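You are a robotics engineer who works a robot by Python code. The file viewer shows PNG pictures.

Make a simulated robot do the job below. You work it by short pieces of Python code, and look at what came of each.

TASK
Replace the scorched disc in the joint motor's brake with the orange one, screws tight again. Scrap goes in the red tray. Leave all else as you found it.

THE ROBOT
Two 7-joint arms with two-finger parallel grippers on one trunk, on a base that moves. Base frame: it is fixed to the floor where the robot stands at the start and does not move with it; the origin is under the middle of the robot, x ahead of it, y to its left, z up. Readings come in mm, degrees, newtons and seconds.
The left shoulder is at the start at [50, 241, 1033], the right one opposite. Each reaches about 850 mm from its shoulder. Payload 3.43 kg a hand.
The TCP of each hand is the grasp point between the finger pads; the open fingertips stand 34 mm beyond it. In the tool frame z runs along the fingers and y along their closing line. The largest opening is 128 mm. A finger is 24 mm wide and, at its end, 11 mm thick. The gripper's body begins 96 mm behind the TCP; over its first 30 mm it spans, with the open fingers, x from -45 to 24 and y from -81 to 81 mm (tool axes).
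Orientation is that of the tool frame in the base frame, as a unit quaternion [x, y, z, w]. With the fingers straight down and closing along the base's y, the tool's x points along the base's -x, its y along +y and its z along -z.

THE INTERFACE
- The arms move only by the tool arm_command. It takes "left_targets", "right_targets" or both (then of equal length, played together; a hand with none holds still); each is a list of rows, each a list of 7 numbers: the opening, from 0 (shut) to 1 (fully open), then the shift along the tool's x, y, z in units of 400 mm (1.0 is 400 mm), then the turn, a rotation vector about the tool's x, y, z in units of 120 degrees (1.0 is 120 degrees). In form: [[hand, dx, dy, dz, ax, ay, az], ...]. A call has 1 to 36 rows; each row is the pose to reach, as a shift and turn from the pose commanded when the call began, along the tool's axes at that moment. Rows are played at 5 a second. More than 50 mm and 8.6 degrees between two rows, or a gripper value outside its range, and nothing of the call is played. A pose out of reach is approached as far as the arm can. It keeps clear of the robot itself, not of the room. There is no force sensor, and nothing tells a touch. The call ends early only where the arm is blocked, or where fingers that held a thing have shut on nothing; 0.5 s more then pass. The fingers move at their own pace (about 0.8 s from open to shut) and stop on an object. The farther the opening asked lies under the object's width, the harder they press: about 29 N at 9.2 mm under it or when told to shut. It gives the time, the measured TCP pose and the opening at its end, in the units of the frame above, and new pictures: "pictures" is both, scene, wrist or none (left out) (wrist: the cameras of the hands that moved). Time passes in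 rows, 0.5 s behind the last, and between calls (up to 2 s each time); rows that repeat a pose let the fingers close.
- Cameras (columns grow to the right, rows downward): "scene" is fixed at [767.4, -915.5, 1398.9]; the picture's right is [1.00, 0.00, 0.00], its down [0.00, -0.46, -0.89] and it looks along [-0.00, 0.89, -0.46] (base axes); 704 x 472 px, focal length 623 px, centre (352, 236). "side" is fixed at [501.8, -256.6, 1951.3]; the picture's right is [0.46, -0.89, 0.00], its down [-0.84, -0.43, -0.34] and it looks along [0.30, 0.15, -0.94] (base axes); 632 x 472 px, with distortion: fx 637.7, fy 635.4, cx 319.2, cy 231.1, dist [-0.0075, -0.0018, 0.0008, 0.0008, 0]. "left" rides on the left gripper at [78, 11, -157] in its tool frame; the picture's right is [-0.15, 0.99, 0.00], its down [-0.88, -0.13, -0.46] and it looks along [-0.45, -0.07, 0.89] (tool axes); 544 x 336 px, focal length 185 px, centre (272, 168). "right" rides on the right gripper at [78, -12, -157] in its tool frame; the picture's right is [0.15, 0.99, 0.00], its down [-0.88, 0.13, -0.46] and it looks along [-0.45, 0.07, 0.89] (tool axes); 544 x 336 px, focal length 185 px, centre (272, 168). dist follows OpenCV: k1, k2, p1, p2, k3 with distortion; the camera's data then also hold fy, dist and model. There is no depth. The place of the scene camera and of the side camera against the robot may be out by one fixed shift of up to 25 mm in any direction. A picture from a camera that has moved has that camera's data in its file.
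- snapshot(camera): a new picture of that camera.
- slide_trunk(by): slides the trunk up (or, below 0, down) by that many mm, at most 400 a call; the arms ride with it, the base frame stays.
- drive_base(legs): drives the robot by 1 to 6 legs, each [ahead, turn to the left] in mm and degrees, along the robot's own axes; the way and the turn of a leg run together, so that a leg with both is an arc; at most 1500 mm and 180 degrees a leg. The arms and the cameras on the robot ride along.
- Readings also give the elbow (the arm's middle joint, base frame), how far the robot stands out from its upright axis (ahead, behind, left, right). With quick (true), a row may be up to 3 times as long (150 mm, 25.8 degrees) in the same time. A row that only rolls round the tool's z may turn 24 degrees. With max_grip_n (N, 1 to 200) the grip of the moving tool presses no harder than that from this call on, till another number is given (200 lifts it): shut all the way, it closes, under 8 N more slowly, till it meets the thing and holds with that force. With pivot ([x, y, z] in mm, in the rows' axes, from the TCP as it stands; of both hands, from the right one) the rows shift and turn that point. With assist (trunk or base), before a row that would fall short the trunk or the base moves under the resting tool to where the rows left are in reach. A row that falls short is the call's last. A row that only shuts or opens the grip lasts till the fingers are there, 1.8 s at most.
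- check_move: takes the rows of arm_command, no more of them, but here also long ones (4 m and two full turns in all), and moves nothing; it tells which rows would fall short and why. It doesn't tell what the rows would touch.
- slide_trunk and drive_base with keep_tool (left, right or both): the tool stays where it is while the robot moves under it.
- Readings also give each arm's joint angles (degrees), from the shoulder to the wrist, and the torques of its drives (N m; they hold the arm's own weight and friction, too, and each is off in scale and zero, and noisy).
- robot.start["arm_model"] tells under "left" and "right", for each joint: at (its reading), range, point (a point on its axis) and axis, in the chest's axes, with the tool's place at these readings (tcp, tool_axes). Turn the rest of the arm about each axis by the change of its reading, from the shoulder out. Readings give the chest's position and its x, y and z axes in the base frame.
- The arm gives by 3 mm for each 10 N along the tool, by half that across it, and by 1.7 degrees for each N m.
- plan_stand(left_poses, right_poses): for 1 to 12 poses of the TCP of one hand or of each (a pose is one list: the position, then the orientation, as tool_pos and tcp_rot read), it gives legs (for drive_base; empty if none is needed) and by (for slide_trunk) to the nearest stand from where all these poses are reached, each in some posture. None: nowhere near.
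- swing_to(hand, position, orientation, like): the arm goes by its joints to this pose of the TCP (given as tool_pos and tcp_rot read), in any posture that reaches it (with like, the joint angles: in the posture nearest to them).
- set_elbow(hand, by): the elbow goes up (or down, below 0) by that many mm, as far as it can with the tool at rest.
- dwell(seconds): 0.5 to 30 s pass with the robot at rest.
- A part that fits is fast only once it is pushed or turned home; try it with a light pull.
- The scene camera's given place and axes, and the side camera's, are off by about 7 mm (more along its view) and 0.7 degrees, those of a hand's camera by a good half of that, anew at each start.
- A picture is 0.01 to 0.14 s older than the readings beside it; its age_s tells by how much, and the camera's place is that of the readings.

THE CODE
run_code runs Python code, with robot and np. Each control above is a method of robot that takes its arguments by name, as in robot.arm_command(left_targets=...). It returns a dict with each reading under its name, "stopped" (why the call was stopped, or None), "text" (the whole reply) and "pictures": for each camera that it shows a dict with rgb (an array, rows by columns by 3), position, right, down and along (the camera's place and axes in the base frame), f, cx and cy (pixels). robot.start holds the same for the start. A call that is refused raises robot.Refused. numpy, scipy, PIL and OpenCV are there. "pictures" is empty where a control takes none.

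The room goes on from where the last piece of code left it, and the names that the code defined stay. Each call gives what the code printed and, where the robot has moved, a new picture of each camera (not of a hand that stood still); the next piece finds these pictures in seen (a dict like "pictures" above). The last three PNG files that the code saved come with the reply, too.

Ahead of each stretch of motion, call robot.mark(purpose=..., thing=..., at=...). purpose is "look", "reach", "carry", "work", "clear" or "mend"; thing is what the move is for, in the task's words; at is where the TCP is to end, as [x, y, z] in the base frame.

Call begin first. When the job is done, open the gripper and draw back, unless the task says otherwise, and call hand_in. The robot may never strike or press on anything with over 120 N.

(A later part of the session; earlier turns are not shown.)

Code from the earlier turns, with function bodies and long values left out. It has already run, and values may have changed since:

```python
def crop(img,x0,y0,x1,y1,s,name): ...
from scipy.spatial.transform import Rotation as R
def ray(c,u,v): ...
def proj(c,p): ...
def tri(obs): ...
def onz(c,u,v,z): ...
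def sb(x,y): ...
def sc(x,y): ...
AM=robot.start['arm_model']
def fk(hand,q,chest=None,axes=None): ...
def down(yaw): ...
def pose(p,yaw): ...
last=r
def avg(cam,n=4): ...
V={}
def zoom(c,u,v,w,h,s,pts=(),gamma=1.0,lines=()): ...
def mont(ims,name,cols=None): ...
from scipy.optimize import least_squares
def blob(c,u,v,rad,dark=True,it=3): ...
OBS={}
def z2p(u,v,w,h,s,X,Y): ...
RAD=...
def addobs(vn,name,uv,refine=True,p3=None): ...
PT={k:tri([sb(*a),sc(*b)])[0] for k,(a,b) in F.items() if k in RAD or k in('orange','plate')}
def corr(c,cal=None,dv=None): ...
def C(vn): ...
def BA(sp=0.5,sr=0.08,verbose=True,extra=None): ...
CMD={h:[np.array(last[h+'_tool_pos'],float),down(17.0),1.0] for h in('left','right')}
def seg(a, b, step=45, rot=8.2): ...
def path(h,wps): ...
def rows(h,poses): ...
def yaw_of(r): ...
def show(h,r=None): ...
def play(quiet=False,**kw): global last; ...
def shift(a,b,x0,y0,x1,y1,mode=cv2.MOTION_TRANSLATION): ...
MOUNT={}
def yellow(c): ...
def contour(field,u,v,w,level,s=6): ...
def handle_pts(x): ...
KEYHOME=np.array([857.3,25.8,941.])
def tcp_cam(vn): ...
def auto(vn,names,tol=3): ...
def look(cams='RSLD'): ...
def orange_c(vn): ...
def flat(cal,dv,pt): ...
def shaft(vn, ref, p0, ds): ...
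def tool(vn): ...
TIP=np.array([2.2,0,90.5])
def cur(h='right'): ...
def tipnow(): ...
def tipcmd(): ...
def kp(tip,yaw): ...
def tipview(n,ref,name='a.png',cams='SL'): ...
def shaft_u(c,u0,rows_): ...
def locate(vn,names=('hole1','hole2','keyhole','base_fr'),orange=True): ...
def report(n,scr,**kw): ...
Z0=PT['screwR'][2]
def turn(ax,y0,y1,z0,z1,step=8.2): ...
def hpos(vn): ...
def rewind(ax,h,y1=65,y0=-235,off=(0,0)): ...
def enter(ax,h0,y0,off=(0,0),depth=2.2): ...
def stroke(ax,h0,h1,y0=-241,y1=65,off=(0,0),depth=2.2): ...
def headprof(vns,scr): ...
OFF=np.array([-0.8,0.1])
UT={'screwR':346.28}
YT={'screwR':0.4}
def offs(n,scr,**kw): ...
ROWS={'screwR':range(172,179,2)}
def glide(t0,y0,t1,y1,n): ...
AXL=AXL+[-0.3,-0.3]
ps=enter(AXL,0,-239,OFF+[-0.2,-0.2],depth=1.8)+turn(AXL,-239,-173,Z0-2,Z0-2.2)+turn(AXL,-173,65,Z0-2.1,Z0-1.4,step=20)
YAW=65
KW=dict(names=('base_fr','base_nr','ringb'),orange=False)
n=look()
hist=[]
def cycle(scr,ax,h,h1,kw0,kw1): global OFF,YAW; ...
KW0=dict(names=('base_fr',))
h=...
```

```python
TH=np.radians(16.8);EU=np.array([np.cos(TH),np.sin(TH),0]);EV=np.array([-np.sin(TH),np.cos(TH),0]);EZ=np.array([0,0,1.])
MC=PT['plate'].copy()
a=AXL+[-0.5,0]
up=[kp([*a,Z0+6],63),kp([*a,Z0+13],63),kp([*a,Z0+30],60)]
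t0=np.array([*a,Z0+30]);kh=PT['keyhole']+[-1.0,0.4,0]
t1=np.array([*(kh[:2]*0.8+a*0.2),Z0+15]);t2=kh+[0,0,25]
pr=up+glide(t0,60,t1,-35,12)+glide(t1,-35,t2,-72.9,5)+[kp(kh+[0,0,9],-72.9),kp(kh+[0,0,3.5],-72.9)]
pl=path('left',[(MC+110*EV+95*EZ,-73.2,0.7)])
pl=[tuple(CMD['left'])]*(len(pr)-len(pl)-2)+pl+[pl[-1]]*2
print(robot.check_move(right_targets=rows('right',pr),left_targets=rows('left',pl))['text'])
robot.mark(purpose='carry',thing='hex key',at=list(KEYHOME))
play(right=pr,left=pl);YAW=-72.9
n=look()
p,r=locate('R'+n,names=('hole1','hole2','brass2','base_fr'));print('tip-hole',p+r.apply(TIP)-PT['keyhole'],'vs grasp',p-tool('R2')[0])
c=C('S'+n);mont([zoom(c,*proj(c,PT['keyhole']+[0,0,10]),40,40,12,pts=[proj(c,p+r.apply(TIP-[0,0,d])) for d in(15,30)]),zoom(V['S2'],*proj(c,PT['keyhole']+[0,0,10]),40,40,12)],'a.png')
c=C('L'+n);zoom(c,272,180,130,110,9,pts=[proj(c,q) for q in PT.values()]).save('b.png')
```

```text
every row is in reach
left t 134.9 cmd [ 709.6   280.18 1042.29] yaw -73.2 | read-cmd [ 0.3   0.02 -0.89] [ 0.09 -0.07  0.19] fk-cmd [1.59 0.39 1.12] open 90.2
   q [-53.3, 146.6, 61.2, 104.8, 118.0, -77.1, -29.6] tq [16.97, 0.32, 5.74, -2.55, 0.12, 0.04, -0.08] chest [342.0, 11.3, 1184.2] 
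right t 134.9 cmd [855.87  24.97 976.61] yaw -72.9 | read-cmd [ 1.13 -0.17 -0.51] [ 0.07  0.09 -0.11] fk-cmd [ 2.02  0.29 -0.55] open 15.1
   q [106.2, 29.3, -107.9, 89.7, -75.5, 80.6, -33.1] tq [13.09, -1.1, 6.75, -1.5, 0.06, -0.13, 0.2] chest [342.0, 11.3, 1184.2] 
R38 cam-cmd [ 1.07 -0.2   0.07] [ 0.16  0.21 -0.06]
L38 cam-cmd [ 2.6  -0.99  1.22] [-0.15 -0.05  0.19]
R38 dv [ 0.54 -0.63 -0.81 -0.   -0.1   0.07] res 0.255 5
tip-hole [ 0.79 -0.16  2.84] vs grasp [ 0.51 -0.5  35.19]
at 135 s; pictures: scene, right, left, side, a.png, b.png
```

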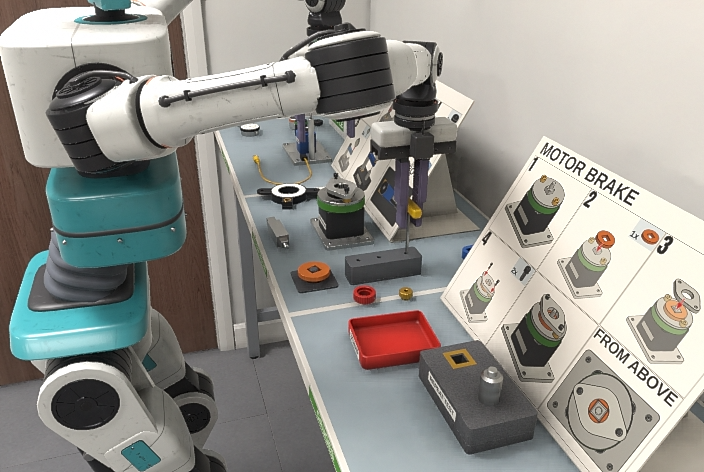

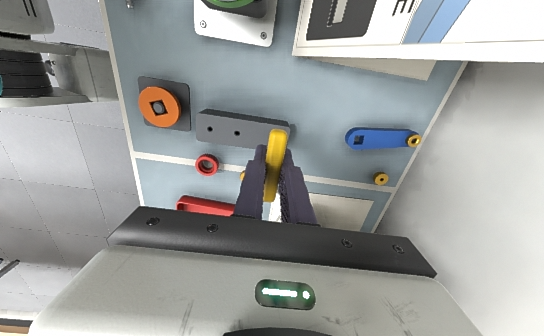

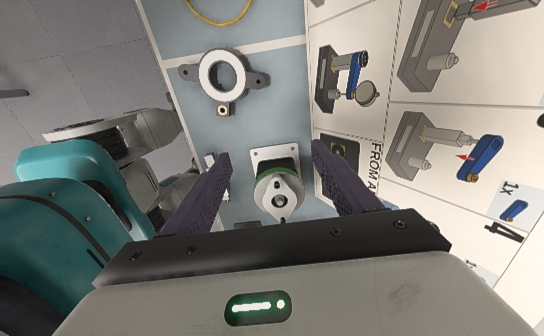

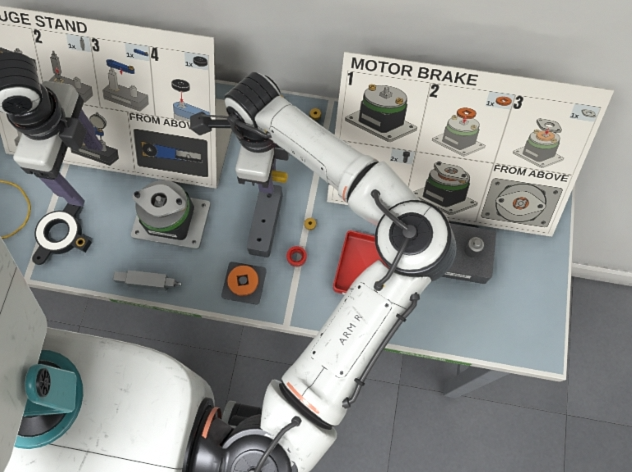

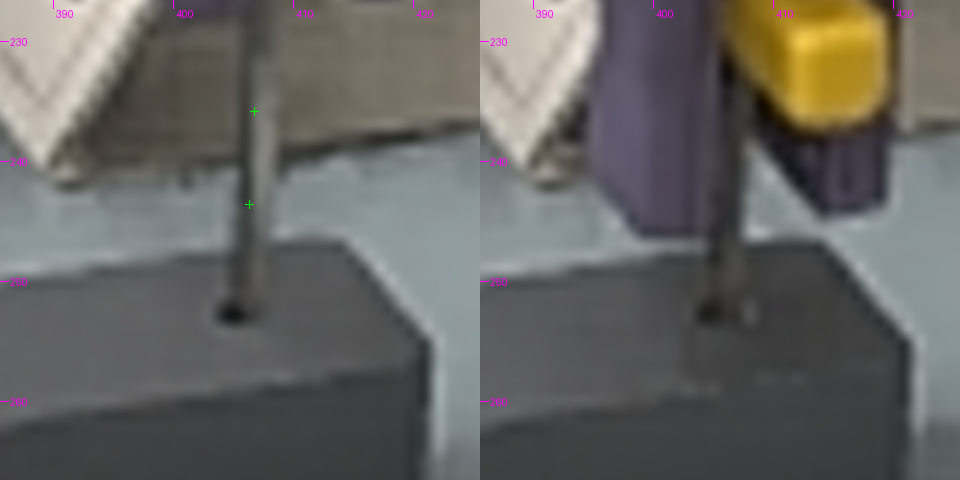

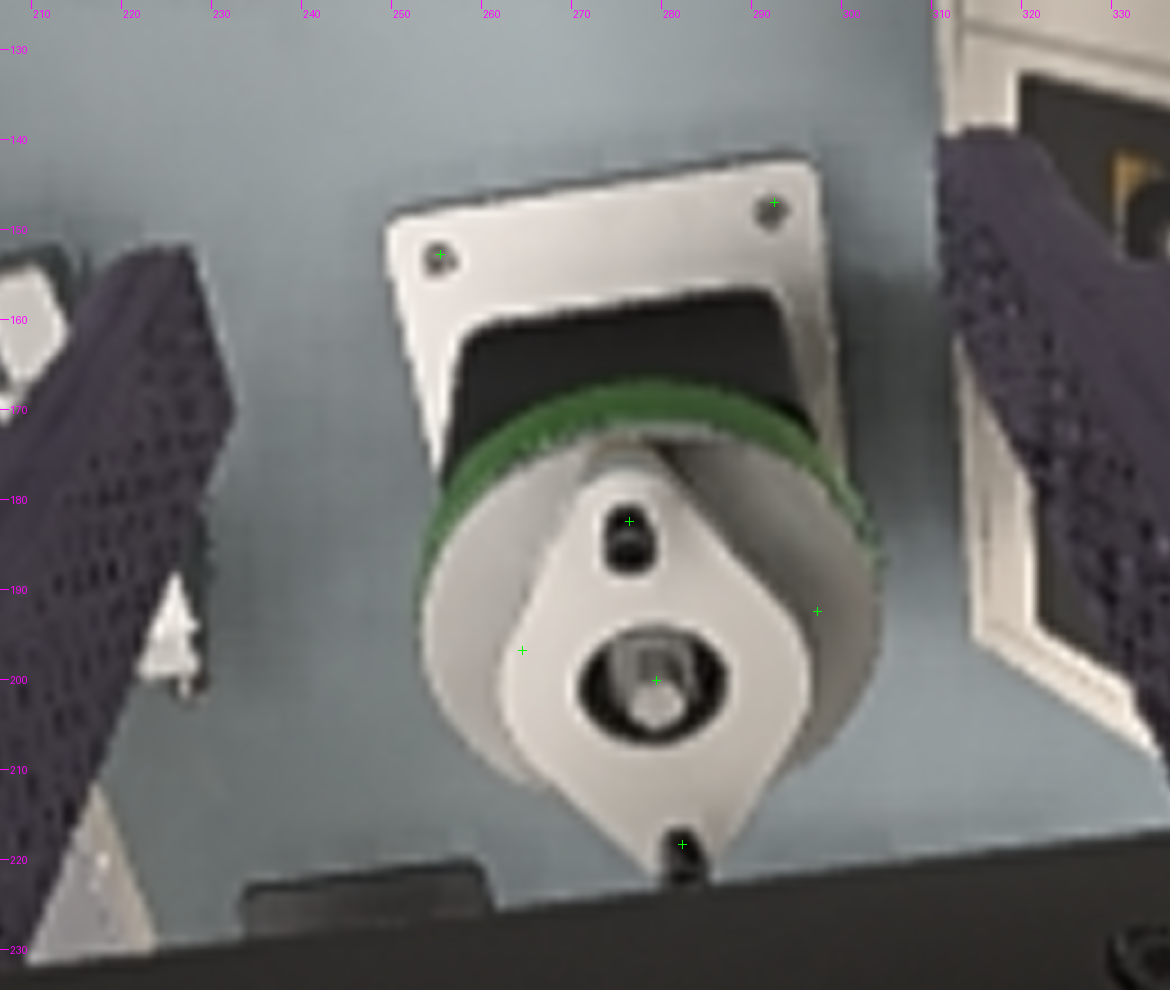

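```python
kh=tipcmd()+[-0.9,0.2,0];zh=PT['keyhole'][2]
play(right=[kp([*kh[:2],zh+1.5],YAW),kp([*kh[:2],zh-5],YAW)])
n=look('R');p,r=locate('R'+n,names=('hole1','hole2','brass2','base_fr'));t=p+r.apply(TIP);print('tip-hole',t-PT['keyhole'],'tip-cmd',t-tipcmd())
assert (t-tipcmd())[2]<1.5
dz=p[2]-tool('R2')[0][2];print(dz)
play(right=path('right',[(CMD['right'][0]-[0,0,dz-0.3],None,None,14)]))
n=look('RS');p,r=locate('R'+n,names=('hole1','hole2','brass2','base_fr'));print('vs grasp',p-tool('R2')[0],hpos('R'+n),hpos('R2'))
KEYCMD=CMD['right'][0].copy()
RAD['base_fl']=3.6;PT['base_fl']=PT['base_nl']+PT['base_fr']-PT['base_nr']
auto('L38',['base_nl','base_fl','ringb']);addobs('L38','plate',z2p(272,180,130,110,9,653,685),False);auto('L0',['base_fl']);auto('L5',['base_fl'])
PT0={k:v.copy() for k,v in PT.items()}
def flat2(cal,dv,pt): return np.r_[flat(cal,dv,pt),(pt['base_fl']+pt['base_nr']-pt['base_nl']-pt['base_fr'])/.2]
for k in [k for k in OBS if k[0] in('R%d'%i for i in (13,15,16,17,18,19,20,21,22,26,27,28,29,30,31,32,33,34,35))]: OBS.pop(k)
BA(sp=0.7,sr=0.1,extra=flat2)
```

```text
right t 135.7 cmd [854.97  25.17 968.11] yaw -72.9 | read-cmd [ 1.73 -0.97  0.69] [ 0.16  0.02 -0.11] fk-cmd [ 1.91 -0.25  0.09] open 15.1
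   q [105.5, 29.5, -108.2, 90.3, -76.3, 79.7, -32.7] tq [12.65, -1.59, 6.29, -1.02, 0.22, 0.08, 0.23] chest [342.1, 11.3, 1184.2] 
R39 cam-cmd [ 2.02 -2.03 -0.27] [ 0.27  0.06 -0.12]
R39 dv [-0.01  0.27  0.15  0.05  0.01  0.12] res 0.18 5
tip-hole [ 0.12 -0.43 -5.19] tip-cmd [ 2.02 -1.03 -0.19]
27.161419961862975
right t 136.5 cmd [854.97  25.17 941.24] yaw -72.9 | read-cmd [ 3.03 -1.27  0.16] [0.   0.   0.05] fk-cmd [2.2  0.24 0.88] open 15.1
   q [102.9, 29.2, -109.3, 90.2, -78.4, 77.2, -32.4] tq [12.5, -1.58, 6.44, -1.33, 0.07, -0.14, 0.23] chest [341.9, 11.3, 1184.2] 
R40 cam-cmd [ 2.91 -1.34  1.13] [0.14 0.1  0.14]
R40 dv [-0.34  0.14 -0.63  0.04  0.04 -0.12] res 0.15 5
vs grasp [-0.04 -0.65  0.92] [277.31 128.17 268.4  202.  ] [277.14 128.33 268.36 202.5 ]
right [-0.74 -3.8  -5.53  0.16  0.11 -0.31] [0.4  1.27 2.35 0.1  0.08 0.1 ]
left [-0.14 -4.01 -0.19  0.25  0.24  0.37] [0.96 1.48 2.41 0.12 0.11 0.11]
scene [ -5.16  -4.39 -12.61   0.28   0.13   0.08] [3.17 3.77 3.39 0.15 0.16 0.14]
side [ -1.26   4.71 -15.12  -0.19   0.12  -0.2 ] [3.23 3.49 3.18 0.16 0.16 0.11]
R38 [ 0.49 -0.53 -0.5  -0.02 -0.07  0.06]
R39 [-0.13  0.33  0.38  0.04  0.03  0.1 ]
R40 [-0.48  0.21 -0.36  0.02  0.06 -0.11]
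R5 [-0.72 -0.47  0.03 -0.05  0.1   0.03]
R6 [ 0.18 -0.27  0.38 -0.04 -0.02 -0.02]
R7 [ 1.19  0.37  0.21  0.04 -0.13  0.04]
R8 [ 0.13 -0.39  0.32 -0.07 -0.01 -0.07]
R9 [-0.41 -0.2  -0.2  -0.02  0.04 -0.1 ]
base_fl [760.29 236.96 856.26] [0.4  0.39 2.71]
base_fr [791.9  133.95 856.17] [0.22 0.22 2.7 ]
base_nl [689.62 215.24 856.14] [0.35 0.37 2.7 ]
base_nr [721.24 112.05 856.13] [0.26 0.25 2.7 ]
brass [849.8  -61.5  861.46] [0.45 0.47 2.74]
brass2 [1060.57   36.47  861.02] [1.04 0.62 2.91]
hole1 [772.66   0.91 882.76] [0.29 0.3  2.69]
hole2 [808.03  11.83 882.73] [0.29 0.29 2.69]
keyhole [855.97  26.51 882.72] [0.32 0.31 2.69]
orange [696.6   -6.64 869.07] [0.35 0.35 2.69]
plate [740.76 174.55 947.28] [0.26 0.27 2.64]
ringb [624.42 292.34 865.11] [0.47 0.48 2.7 ]
screwL [729.96 210.04 950.57] [0.32 0.34 2.64]
screwR [751.71 138.99 950.6 ] [0.26 0.28 2.64]
rms 0.12813561351009245 []
at 137 s; pictures: scene, right, side
```

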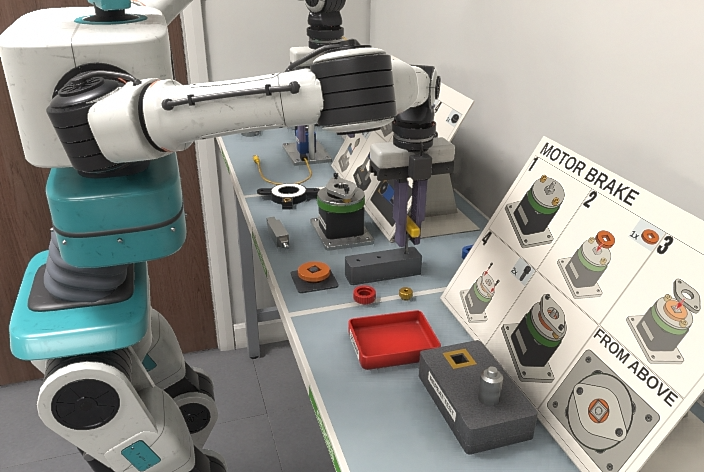

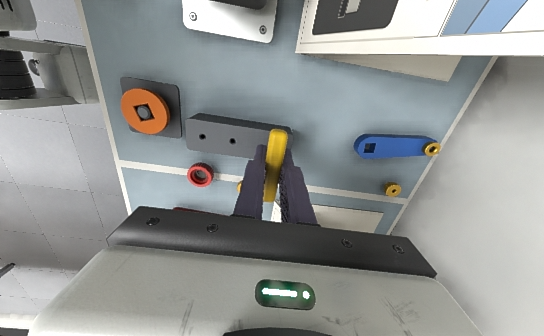

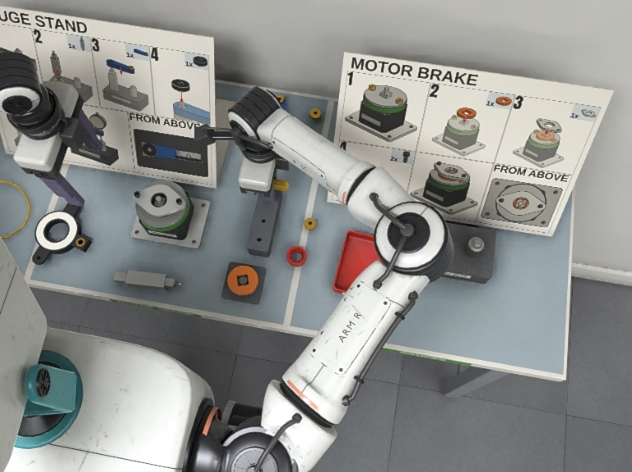

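```python
MC=PT['plate'].copy();d=PT['screwL']-PT['screwR'];TH=np.arctan2(-d[0],d[1]);print(np.degrees(TH),np.linalg.norm(d))
EU=np.array([np.cos(TH),np.sin(TH),0]);EV=np.array([-np.sin(TH),np.cos(TH),0])
def circ(c,p,r,a0=0,a1=360): 
    a=np.radians(np.linspace(a0,a1,60));return proj(c,np.array(p)+r*np.c_[np.cos(a),np.sin(a),0*a])
c=C('S40')
i1=zoom(c,340,193,56,50,16,gamma=.7)
i2=zoom(c,340,193,56,50,16,gamma=.7,lines=[circ(c,MC,29),circ(c,MC-[0,0,6],29,170,260),circ(c,MC-[0,0,18],27,170,270),circ(c,MC-[0,0,18],45),circ(c,MC-37*EV,9,200,360),circ(c,MC-37*EV-[0,0,6],9,200,360),circ(c,MC-37*EV-[0,0,18],7,180,360)])
mont([i1,i2],'a.png')
O=PT['orange']
i1=zoom(c,313,274,56,50,16,gamma=.7)
i2=zoom(c,313,274,56,50,16,gamma=.7,lines=[circ(c,O,27),circ(c,O-[0,0,8],27,180,360)])
mont([i1,i2],'b.png')
mont([zoom(C(v),*proj(C(v),MC),50,50,12,gamma=.7) for v in('R8','R25','R37')],'c.png')
```

```text
17.02137214758202 74.30614351717497
at 137 s; pictures: a.png, b.png, c.png
```

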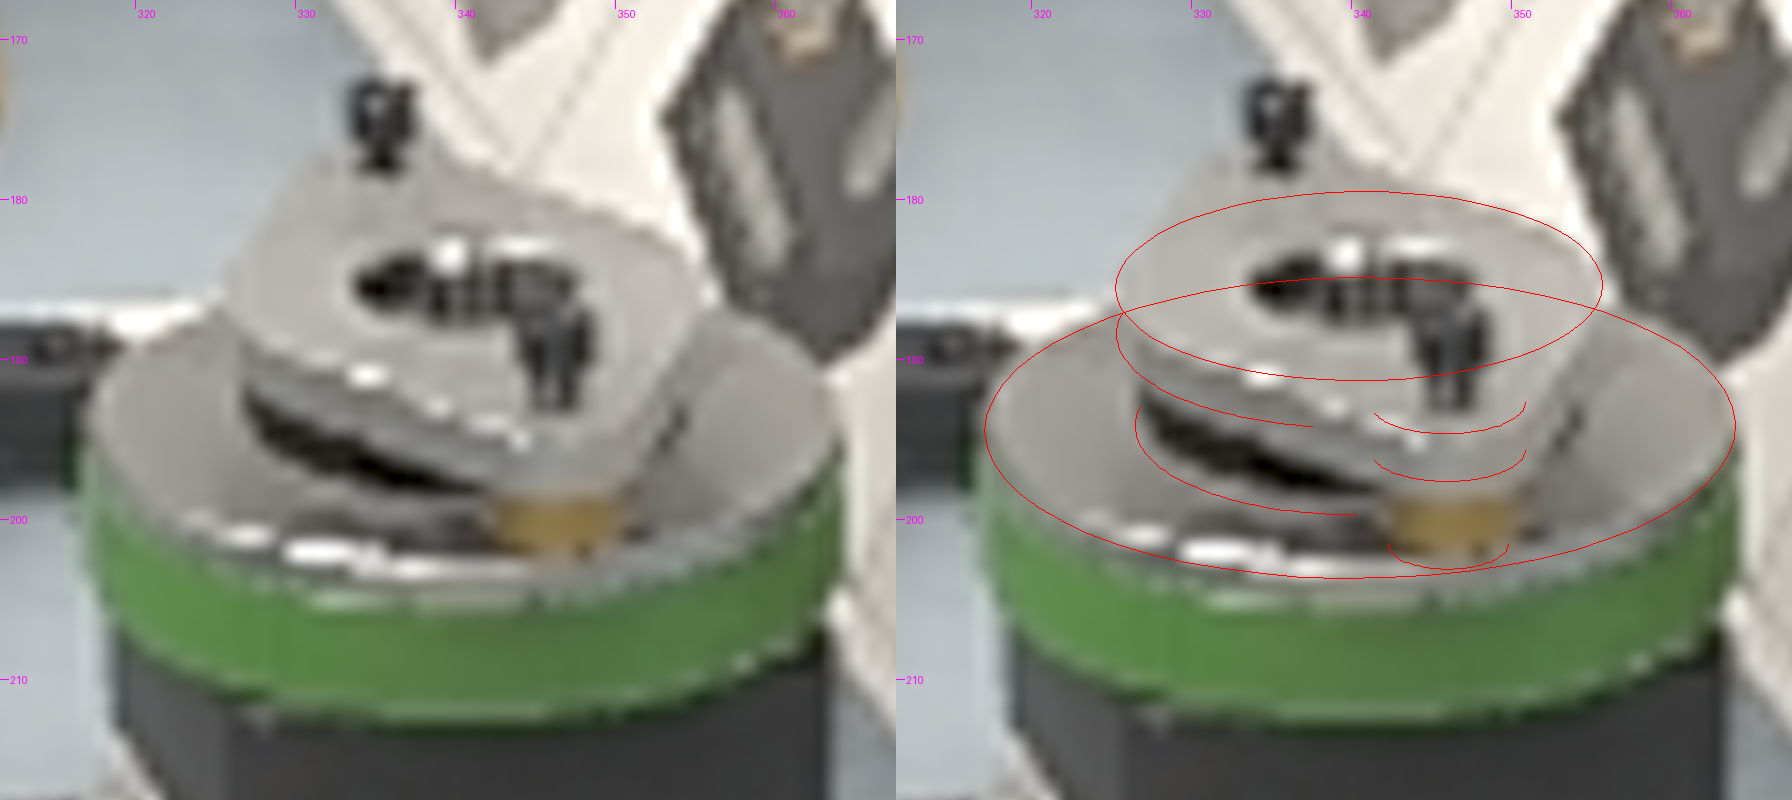

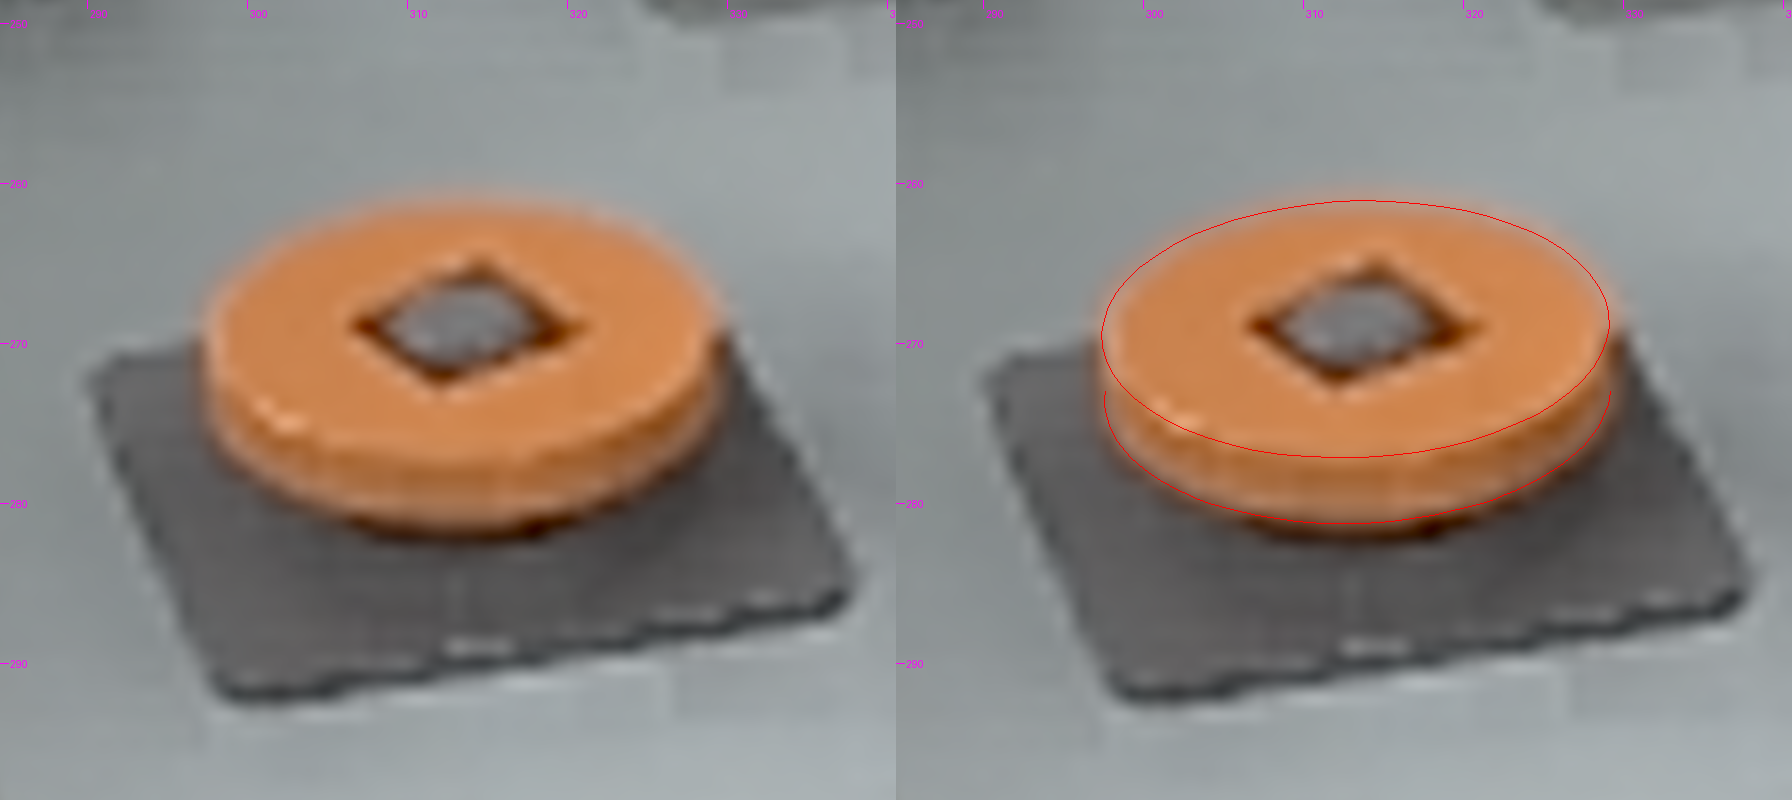

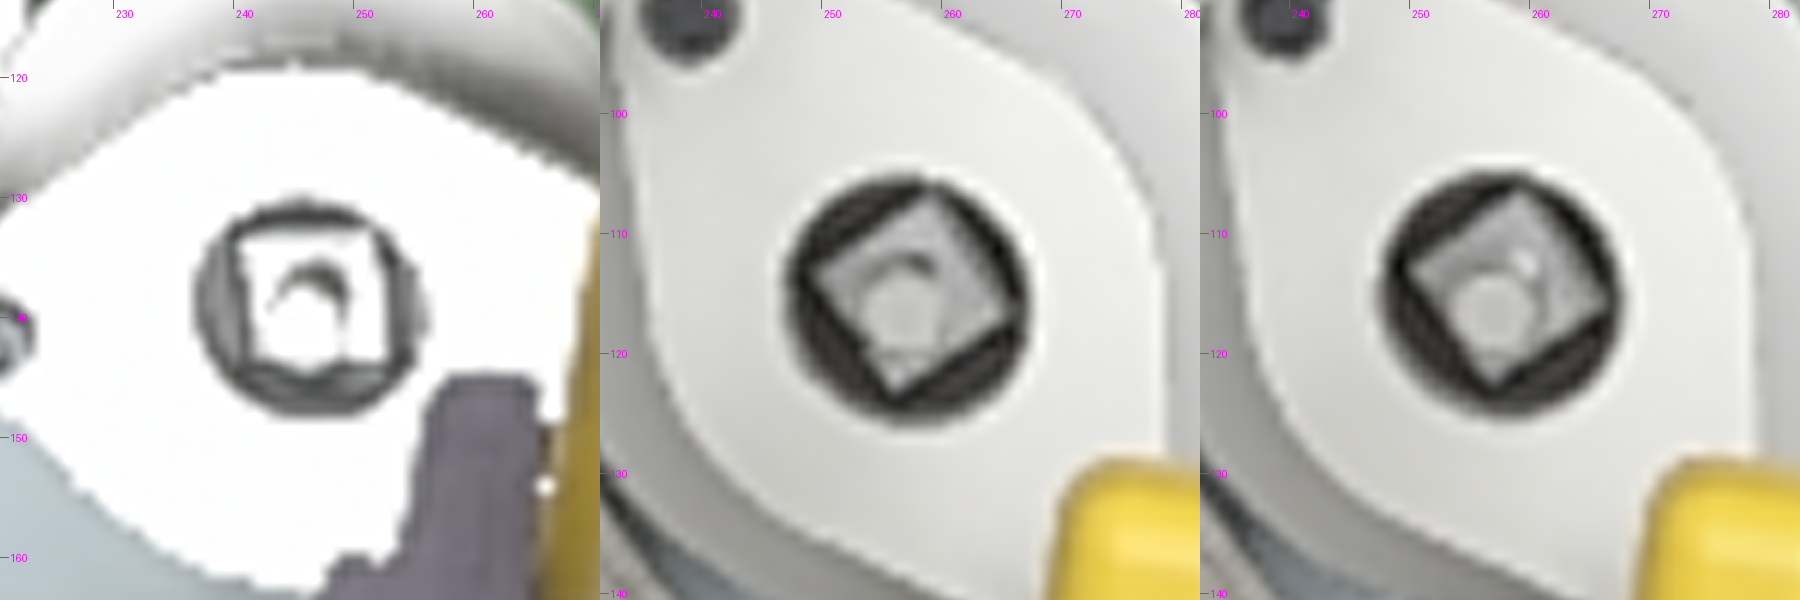

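```python
def ftips(c,p,r,op,z=34):
    return [proj(c,p+r.apply([[x,s*(op/2+y),z] for x,y in((12,0),(-12,0),(-12,11),(12,11),(12,0))])) for s in(-1,1)]
ims=[]
for n in('3','5','8','38'):
    p,r=tool('R'+n);c=C('S'+n);ims.append(zoom(c,*proj(c,p+r.apply([0,0,30])),36,26,14,gamma=.7,lines=ftips(c,p,r,15.1)))
p,r=tool('L38');c=C('L38');ims.append(zoom(c,228,160,36,36,14,lines=ftips(c,p,r,90.2)));ims.append(zoom(c,315,150,36,36,14,lines=ftips(c,p,r,90.2)))
mont(ims,'a.png',3)
print(p-CMD['left'][0])
```

```text
[ 2.54 -1.24  1.12]
at 137 s; pictures: a.png
```

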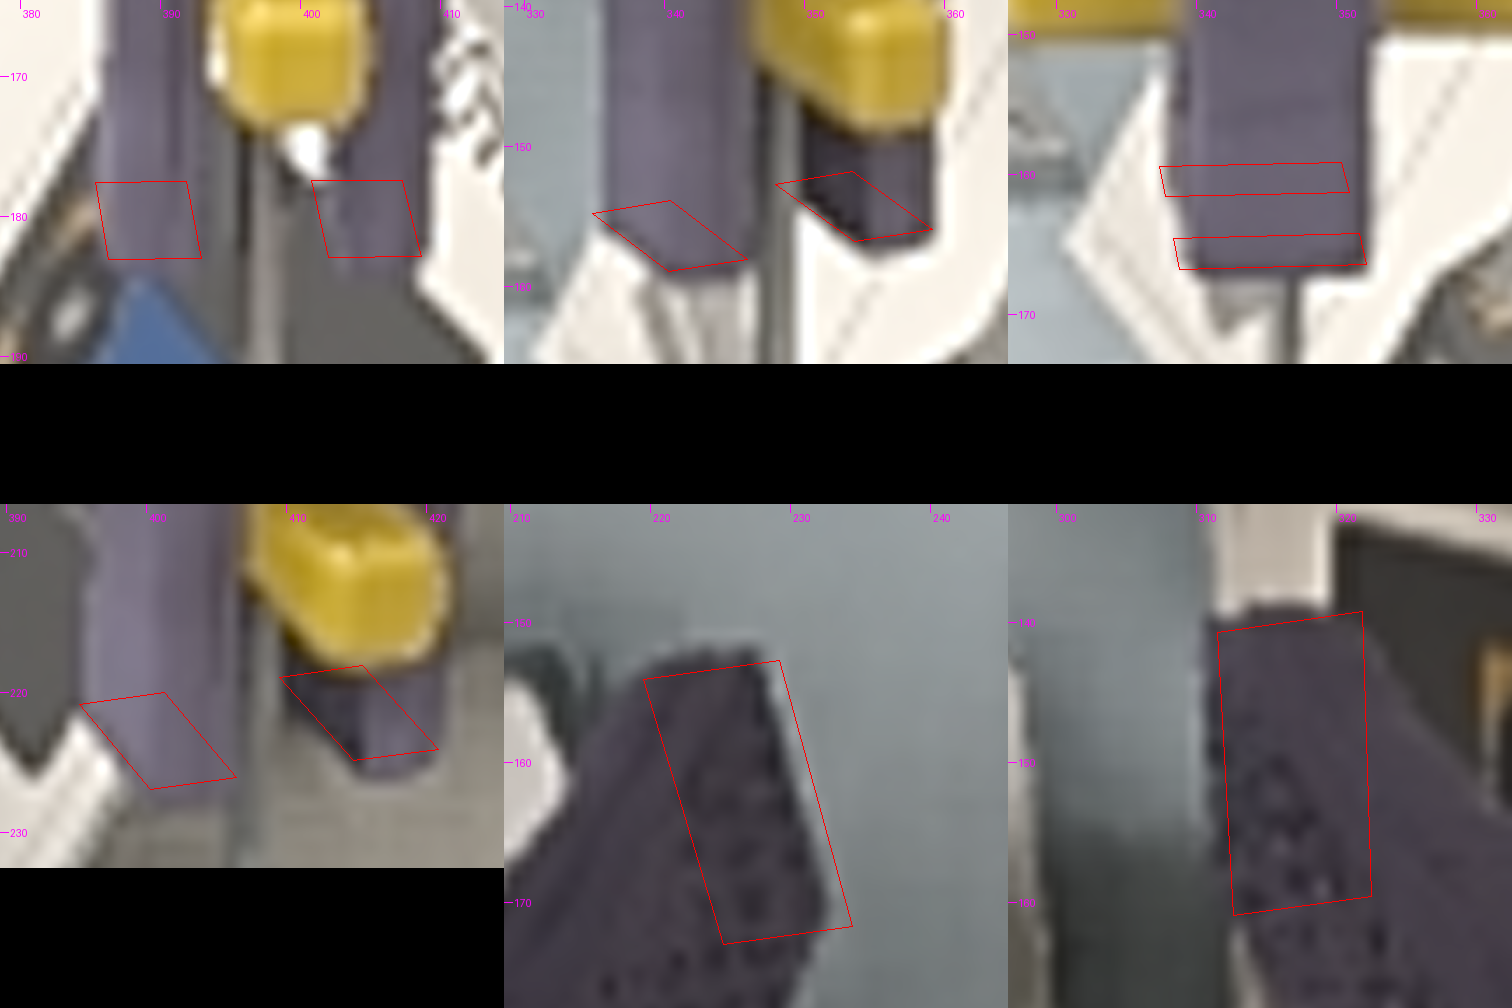

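```python
FT=36.
MOUNT['left']=(MOUNT['left'][0],np.array([78,12,-157.]))
EL=tool('L38')[0]-CMD['left'][0];print(EL)
PG=MC+[0,0,-9.5+FT]
RW=MC-205*EV+75*EZ+10*EU
pr=path('right',[(None,None,0.35),(KEYCMD+[0,0,30],None,0.4),(KEYCMD+[0,0,58],None,0.5),(RW,-73,0.62,30)])
pl=[tuple(CMD['left'])]*2+path('left',[(PG-EL+55*EZ+45*EV,-73,0.66,35),(PG-EL+35*EZ+8*EV,None,None),(PG-EL+18*EZ,None,0.62),(PG-EL+4*EZ,None,0.58)])
print(robot.check_move(left_targets=rows('left',pl))['text'])
robot.mark(purpose='reach',thing='brake plate',at=list(PG))
play(right=pr,left=pl)
n=look()
p,r=locate('L'+n,names=('base_nl','base_fl','ringb'),orange=False);print('tool-PG',p-PG,r.inv().apply(MC-p))
c=C('L'+n);zoom(c,272,140,130,130,8,pts=[proj(c,q) for q in PT.values()],lines=ftips(c,p,r,last['left_opening'],FT)+[circ(c,MC,29)]).save('a.png')
c=C('S'+n);zoom(c,340,185,80,60,12,gamma=.7,lines=ftips(c,p,r,last['left_opening'],FT)).save('b.png')
```

```text
[ 1.58 -1.53  1.12]
left hand would fall short: row 3, 4, 5, 6, 7 (row 3: joint 1, 2 at its end (1 is at the shoulder); short by 6.0 mm and 0.0 degrees; another posture of the arm reaches the last pose; with assist the robot looks for a place from which the rows are in reach)
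left t 138.2 cmd [739.18 176.08 976.66] yaw -73.0 | read-cmd [-22.48  80.52  60.14] [ 0.02 -0.16 -0.26] fk-cmd [-22.22  80.63  60.17] open 83.9
   q [-66.5, 146.7, 77.1, 103.9, 109.1, -85.9, -22.7] tq [17.67, -0.13, 6.6, -1.72, 0.13, 0.02, -0.11] chest [342.1, 11.3, 1184.4] 
right t 138.2 cmd [ 810.33  -18.54 1022.28] yaw -73.0 | read-cmd [ 45.27  43.24 -25.18] [0.   0.   0.15] fk-cmd [ 46.36  43.42 -23.48] open 64.3
   q [107.9, 29.6, -106.2, 89.6, -74.2, 83.2, -33.4] tq [13.33, -1.33, 6.84, -1.61, 0.12, -0.04, 0.25] chest [342.1, 11.3, 1184.4] 
R41 cam-cmd [ 46.57  42.59 -25.34] [0.13 0.16 0.13]
L41 cam-cmd [-21.34  80.18  59.89] [-0.03 -0.09 -0.32]
L41 dv [-0.11 -1.1   0.16 -0.14  0.01 -0.02] res 0.105 3
tool-PG [-23.09  80.22  63.12] [-83.19  -0.92  89.88]
at 138 s; pictures: scene, right, left, side, a.png, b.png
```

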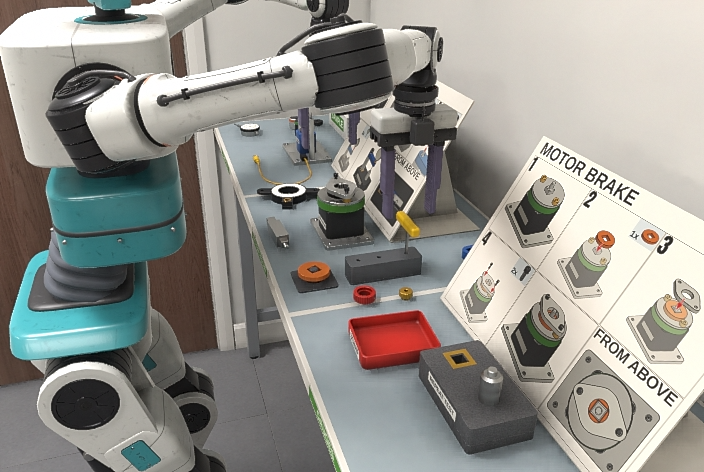

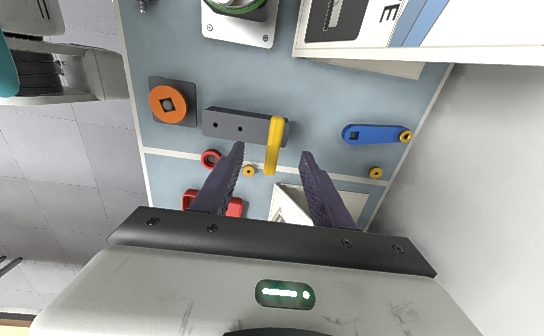

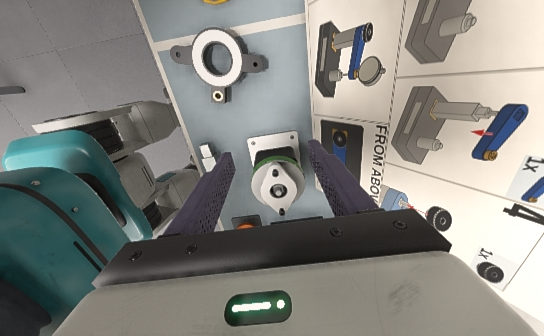

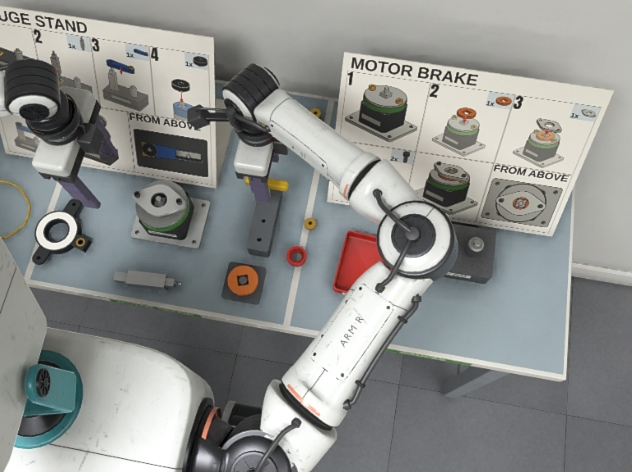

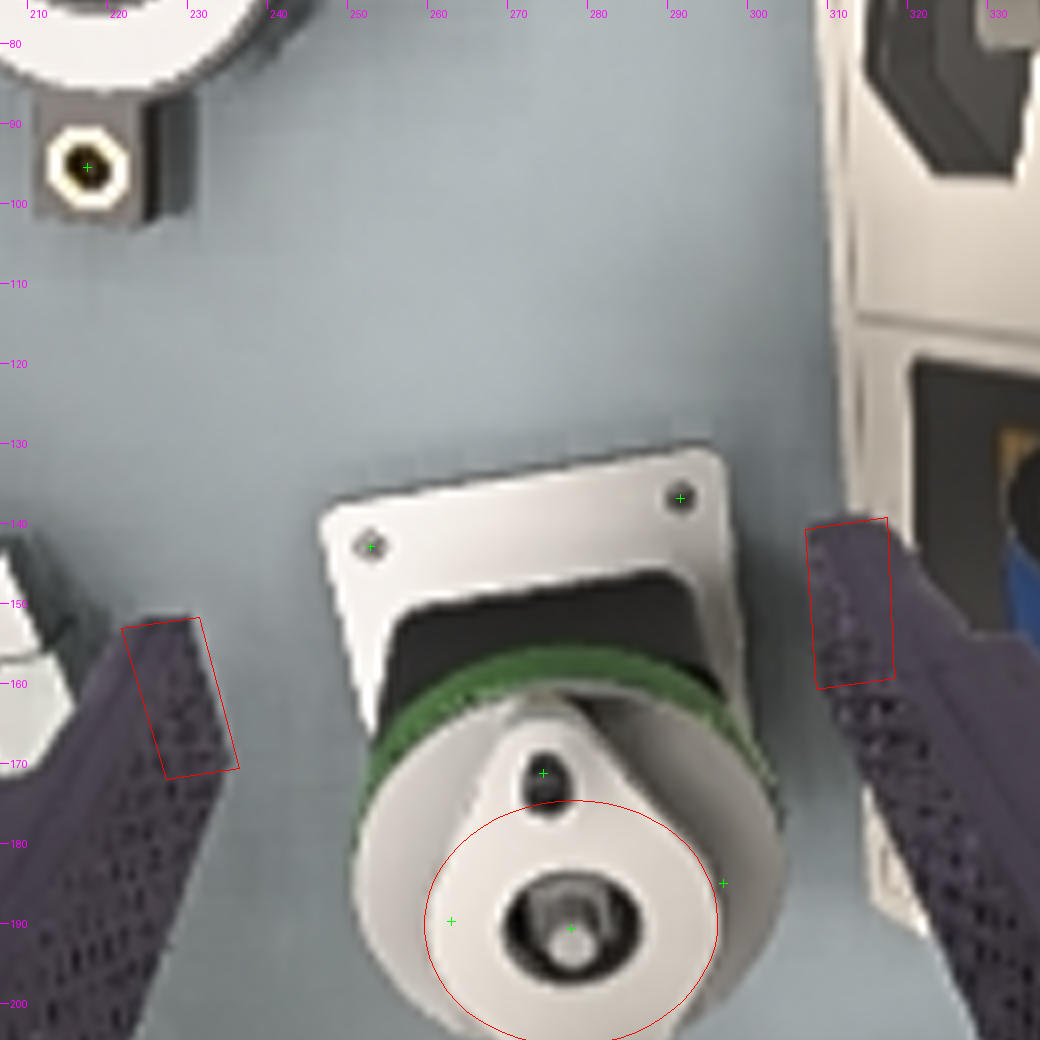

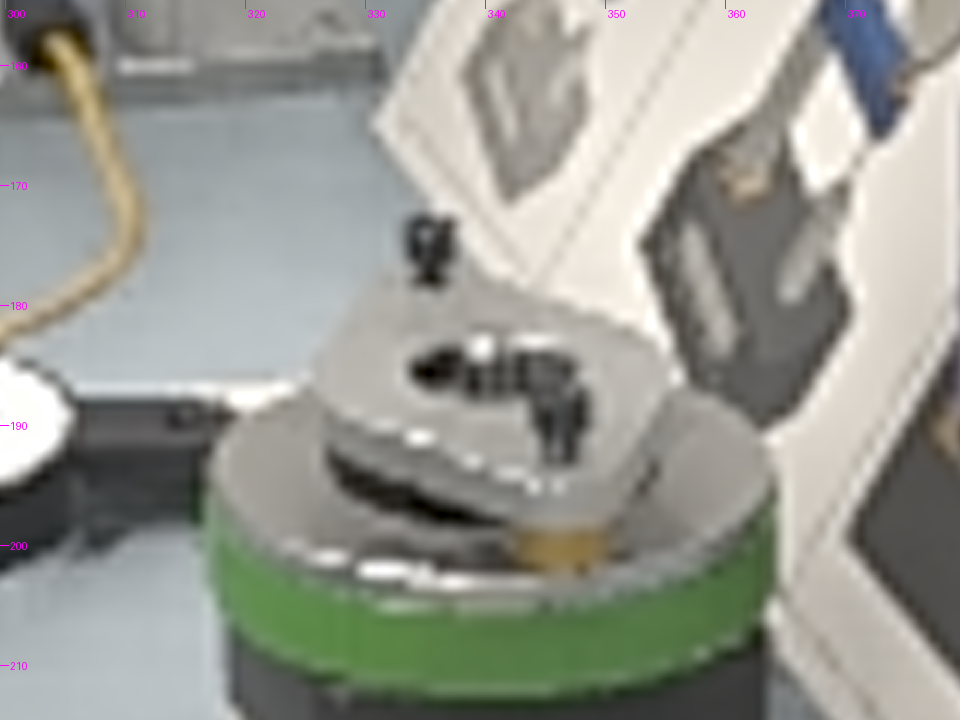

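```python
print(last['text'])
CMD['right']=list(pr[2]);print(CMD['right'][0])
CMD['left']=[tool('L41')[0]-EL,down(-73.1),0.66]
def ik(h,p,rot,q0,ez=None,w=1e-3):
    rg=np.array(AM[h]['range'])
    def f(q):
        a,b,pts=fk(h,q,last['chest position'],last['chest axes'])
        e=[a-p,np.degrees((R.from_matrix(b)*rot.inv()).as_rotvec())*5,(q-q0)*w]
        if ez is not None:e.append([(pts[3][2]-ez)*.05])
        return np.concatenate(e)
    s=least_squares(f,np.clip(q0,rg[:,0]+1,rg[:,1]-1),bounds=(rg[:,0],rg[:,1]));return s.x,np.linalg.norm(s.fun[:6]),fk(h,s.x,last['chest position'],last['chest axes'])[2][3]
q=np.array(last['left_joint angles']);qb=q.copy();qb[0]+=180;qb[1]=180-q[1];qb[2]-=180
print(fk('left',q)[0],fk('left',qb)[0])
for nm,tp in(('here',CMD['left'][0]),('plate',PG)):
  for q0 in(q,qb):
    for ez in(1400,1350,1300,1250,1200,1150,1100,1050):
        s=ik('left',tp,down(-73),q0,ez);print(nm,ez,s[0].round(),round(s[1],1),s[2].round());q0=s[0]
```

```text
clock: 138.2
left_tool_pos: [716.7, 256.6, 1036.8]
left_tcp_rot: [0.597, 0.803, 0.001, 0.001]
left_opening: 83.9
left_joint angles: [-66.5, 146.7, 77.1, 103.9, 109.1, -85.9, -22.7]
left_joint torques: [17.67, -0.13, 6.6, -1.72, 0.13, 0.02, -0.11]
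left_elbow: [512.9, 474.8, 1288.7]
left hand out of reach, approached as far as the arm can: row 3 (row 3: joint 1, 2 at its end (1 is at the shoulder); short by 7.0 mm and 0.0 degrees)
right_tool_pos: [855.6, 24.7, 997.1]
right_tcp_rot: [0.594, 0.805, 0.0, 0.0]
right_opening: 64.3
right_joint angles: [107.9, 29.6, -106.2, 89.6, -74.2, 83.2, -33.4]
right_joint torques: [13.33, -1.33, 6.84, -1.61, 0.12, -0.04, 0.25]
right_elbow: [756.5, -259.4, 1264.6]
left joints allow a turn about the tool's z of: [150.0, -190.0]
right joints allow a turn about the tool's z of: [220.0, -140.0]
trunk travel left (down, up): [-354.0, 47.0]
robot x, y, heading: [342.4, 13.6, 16.9]
stands out: [562.0, 280.0, 458.0, 447.0]
chest position: [342.1, 11.3, 1184.4]
chest axes: [[0.9562, 0.2926, -0.0002], [-0.2926, 0.9562, 0.0], [0.0002, 0.0, 1.0]]
[854.97  25.17 999.24]
[ 430.31  124.98 -147.48] [ 430.27  124.98 -147.42]
here 1400 [-64. 147.  74. 104. 111. -83. -23.] 1.0 [ 509.  474. 1299.]
here 1350 [-64. 147.  74. 104. 111. -84. -23.] 0.5 [ 510.  474. 1297.]
here 1300 [-65. 147.  75. 104. 110. -84. -23.] 0.1 [ 511.  475. 1295.]
here 1250 [-66. 147.  76. 104. 109. -85. -22.] 0.0 [ 512.  476. 1290.]
here 1200 [-66. 147.  76. 104. 109. -85. -22.] 0.1 [ 512.  476. 1290.]
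here 1150 [-66. 147.  76. 104. 109. -85. -22.] 0.1 [ 512.  476. 1290.]
here 1100 [-66. 147.  76. 104. 109. -85. -22.] 0.1 [ 512.  476. 1290.]
here 1050 [-66. 147.  76. 104. 109. -85. -22.] 0.2 [ 512.  476. 1290.]
here 1400 [ 139.   20. -137.  104.  134.  -62.  -37.] 0.0 [ 488.  404. 1400.]
here 1350 [ 128.   28. -122.  104.  121.  -73.  -28.] 0.0 [ 499.  449. 1350.]
here 1300 [ 116.   33. -107.  104.  111.  -83.  -23.] 0.0 [ 510.  473. 1300.]
here 1250 [104.  34. -92. 104. 103. -93. -20.] 0.0 [ 521.  484. 1250.]
here 1200 [  92.   33.  -77.  104.   96. -103.  -18.] 0.0 [ 532.  483. 1200.]
here 1150 [  81.   30.  -63.  104.   88. -114.  -18.] 0.0 [ 543.  470. 1150.]
here 1100 [  80.   29.  -61.  104.   87. -115.  -18.] 0.2 [ 544.  468. 1146.]
here 1050 [  80.   29.  -61.  104.   87. -115.  -18.] 0.3 [ 543.  468. 1146.]
plate 1400 [-66. 147.  69. 113. 105. -68. -16.] 66.7 [ 513.  476. 1288.]
plate 1350 [-66. 147.  69. 113. 105. -68. -16.] 66.7 [ 513.  476. 1288.]
plate 1300 [-66. 147.  69. 113. 105. -68. -16.] 66.7 [ 513.  476. 1288.]
plate 1250 [-66. 147.  69. 113. 105. -68. -16.] 66.7 [ 513.  476. 1288.]
plate 1200 [-66. 147.  69. 113. 105. -68. -16.] 66.7 [ 513.  476. 1288.]
plate 1150 [-66. 147.  69. 113. 105. -68. -16.] 66.7 [ 513.  476. 1288.]
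plate 1100 [-66. 147.  69. 113. 105. -68. -16.] 66.7 [ 513.  476. 1288.]
plate 1050 [-66. 147.  69. 113. 105. -68. -16.] 66.7 [ 513.  476. 1288.]
plate 1400 [ 137.   -3. -145.   98.  151.  -47.  -40.] 0.0 [ 540.  293. 1400.]
plate 1350 [ 125.   10. -128.   98.  125.  -60.  -23.] 0.0 [ 558.  367. 1350.]
plate 1300 [ 114.   16. -114.   98.  112.  -71.  -16.] 0.0 [ 568.  403. 1300.]
plate 1250 [ 103.   19. -101.   98.  102.  -82.  -13.] 0.0 [ 574.  422. 1250.]
plate 1200 [ 93.  20. -89.  98.  93. -92. -12.] 0.0 [ 578.  427. 1200.]
plate 1150 [  83.   19.  -77.   98.   84. -102.  -12.] 0.0 [ 580.  422. 1150.]
plate 1100 [  72.   15.  -64.   98.   75. -112.  -14.] 0.0 [ 580.  403. 1100.]
plate 1050 [  70.   14.  -61.   98.   72. -115.  -15.] 0.1 [ 579.  397. 1088.]
at 138 s; pictures: none, as the robot has not moved
```

```python
_play=play
def play(quiet=False,**kw):
    r=_play(quiet=quiet,**kw)
    if 'out of reach' in r['text'] or 'short' in r['text']: print(r['text']);raise RuntimeError('short')
    return r
def ok(**kw):
    t=robot.check_move(**{h+'_targets':rows(h,p) for h,p in kw.items()})['text'];print(t);assert t.startswith('every row')
RL=down(-73)*R.from_euler('y',-30,degrees=True)
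PG=MC-4*EV-8*EZ-RL.apply([0,0,FT]);print(PG,RL.apply([0,0,1]))
pl=path('left',[(PG-EL+50*EZ+55*EV,down(-73)*R.from_euler('y',-16,degrees=True),0.66),(PG-EL+30*EZ+12*EV,RL,None,30),(PG-EL+16*EZ,None,0.62),(PG-EL+4*EZ,None,0.58)])
pr=path('right',[(RW,-73,0.62,25)])
ok(left=pl)
robot.mark(purpose='reach',thing='brake plate',at=list(PG))
play(right=pr,left=pl)
n=look()
p,r=locate('L'+n,names=('base_nl','base_fl','ringb'),orange=False);print('tool-PG',p-PG,r.inv().apply(MC-p))
c=C('L'+n);zoom(c,272,130,130,130,8,pts=[proj(c,PT[k]) for k in('base_nl','base_fl','plate')],lines=ftips(c,p,r,last['left_opening'],FT)+[circ(c,MC,29)]).save('a.png')
c=C('S'+n);zoom(c,340,185,80,60,12,gamma=.7,lines=ftips(c,p,r,last['left_opening'],FT)).save('b.png')
```

```text
[736.67 187.94 970.46] [ 0.15 -0.48 -0.87]
every row is in reach
left t 140.0 cmd [735.09 189.47 973.34] yaw -73.0 | read-cmd [0.51 0.03 1.66] [-0.26  0.01 -0.17] fk-cmd [1.86 1.2  2.58] open 73.9
   q [-66.6, 141.5, 60.0, 109.0, 122.1, -44.7, -37.3] tq [17.3, 0.64, 7.29, -0.55, 0.22, 0.31, -0.07] chest [341.9, 11.2, 1183.8] 
right t 140.0 cmd [ 810.33  -18.54 1022.28] yaw -73.0 | read-cmd [ 1.27 -0.56 -0.68] [0.   0.   0.15] fk-cmd [1.36 0.55 0.09] open 79.1
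   q [113.0, 39.1, -105.5, 104.4, -72.8, 85.2, -28.0] tq [11.35, -2.1, 6.58, -1.87, 0.01, -0.18, 0.19] chest [341.9, 11.2, 1183.8] 
R42 cam-cmd [ 1.97 -0.61 -1.02] [0.09 0.2  0.14]
L42 cam-cmd [1.55 1.38 3.  ] [-0.33 -0.13 -0.2 ]
L42 dv [-0.4  -0.29 -0.55 -0.01  0.07  0.06] res 0.15 2
tool-PG [-0.4   2.64  5.32] [ 0.04 -0.33 33.  ]
at 140 s; pictures: scene, right, left, side, a.png, b.png
```

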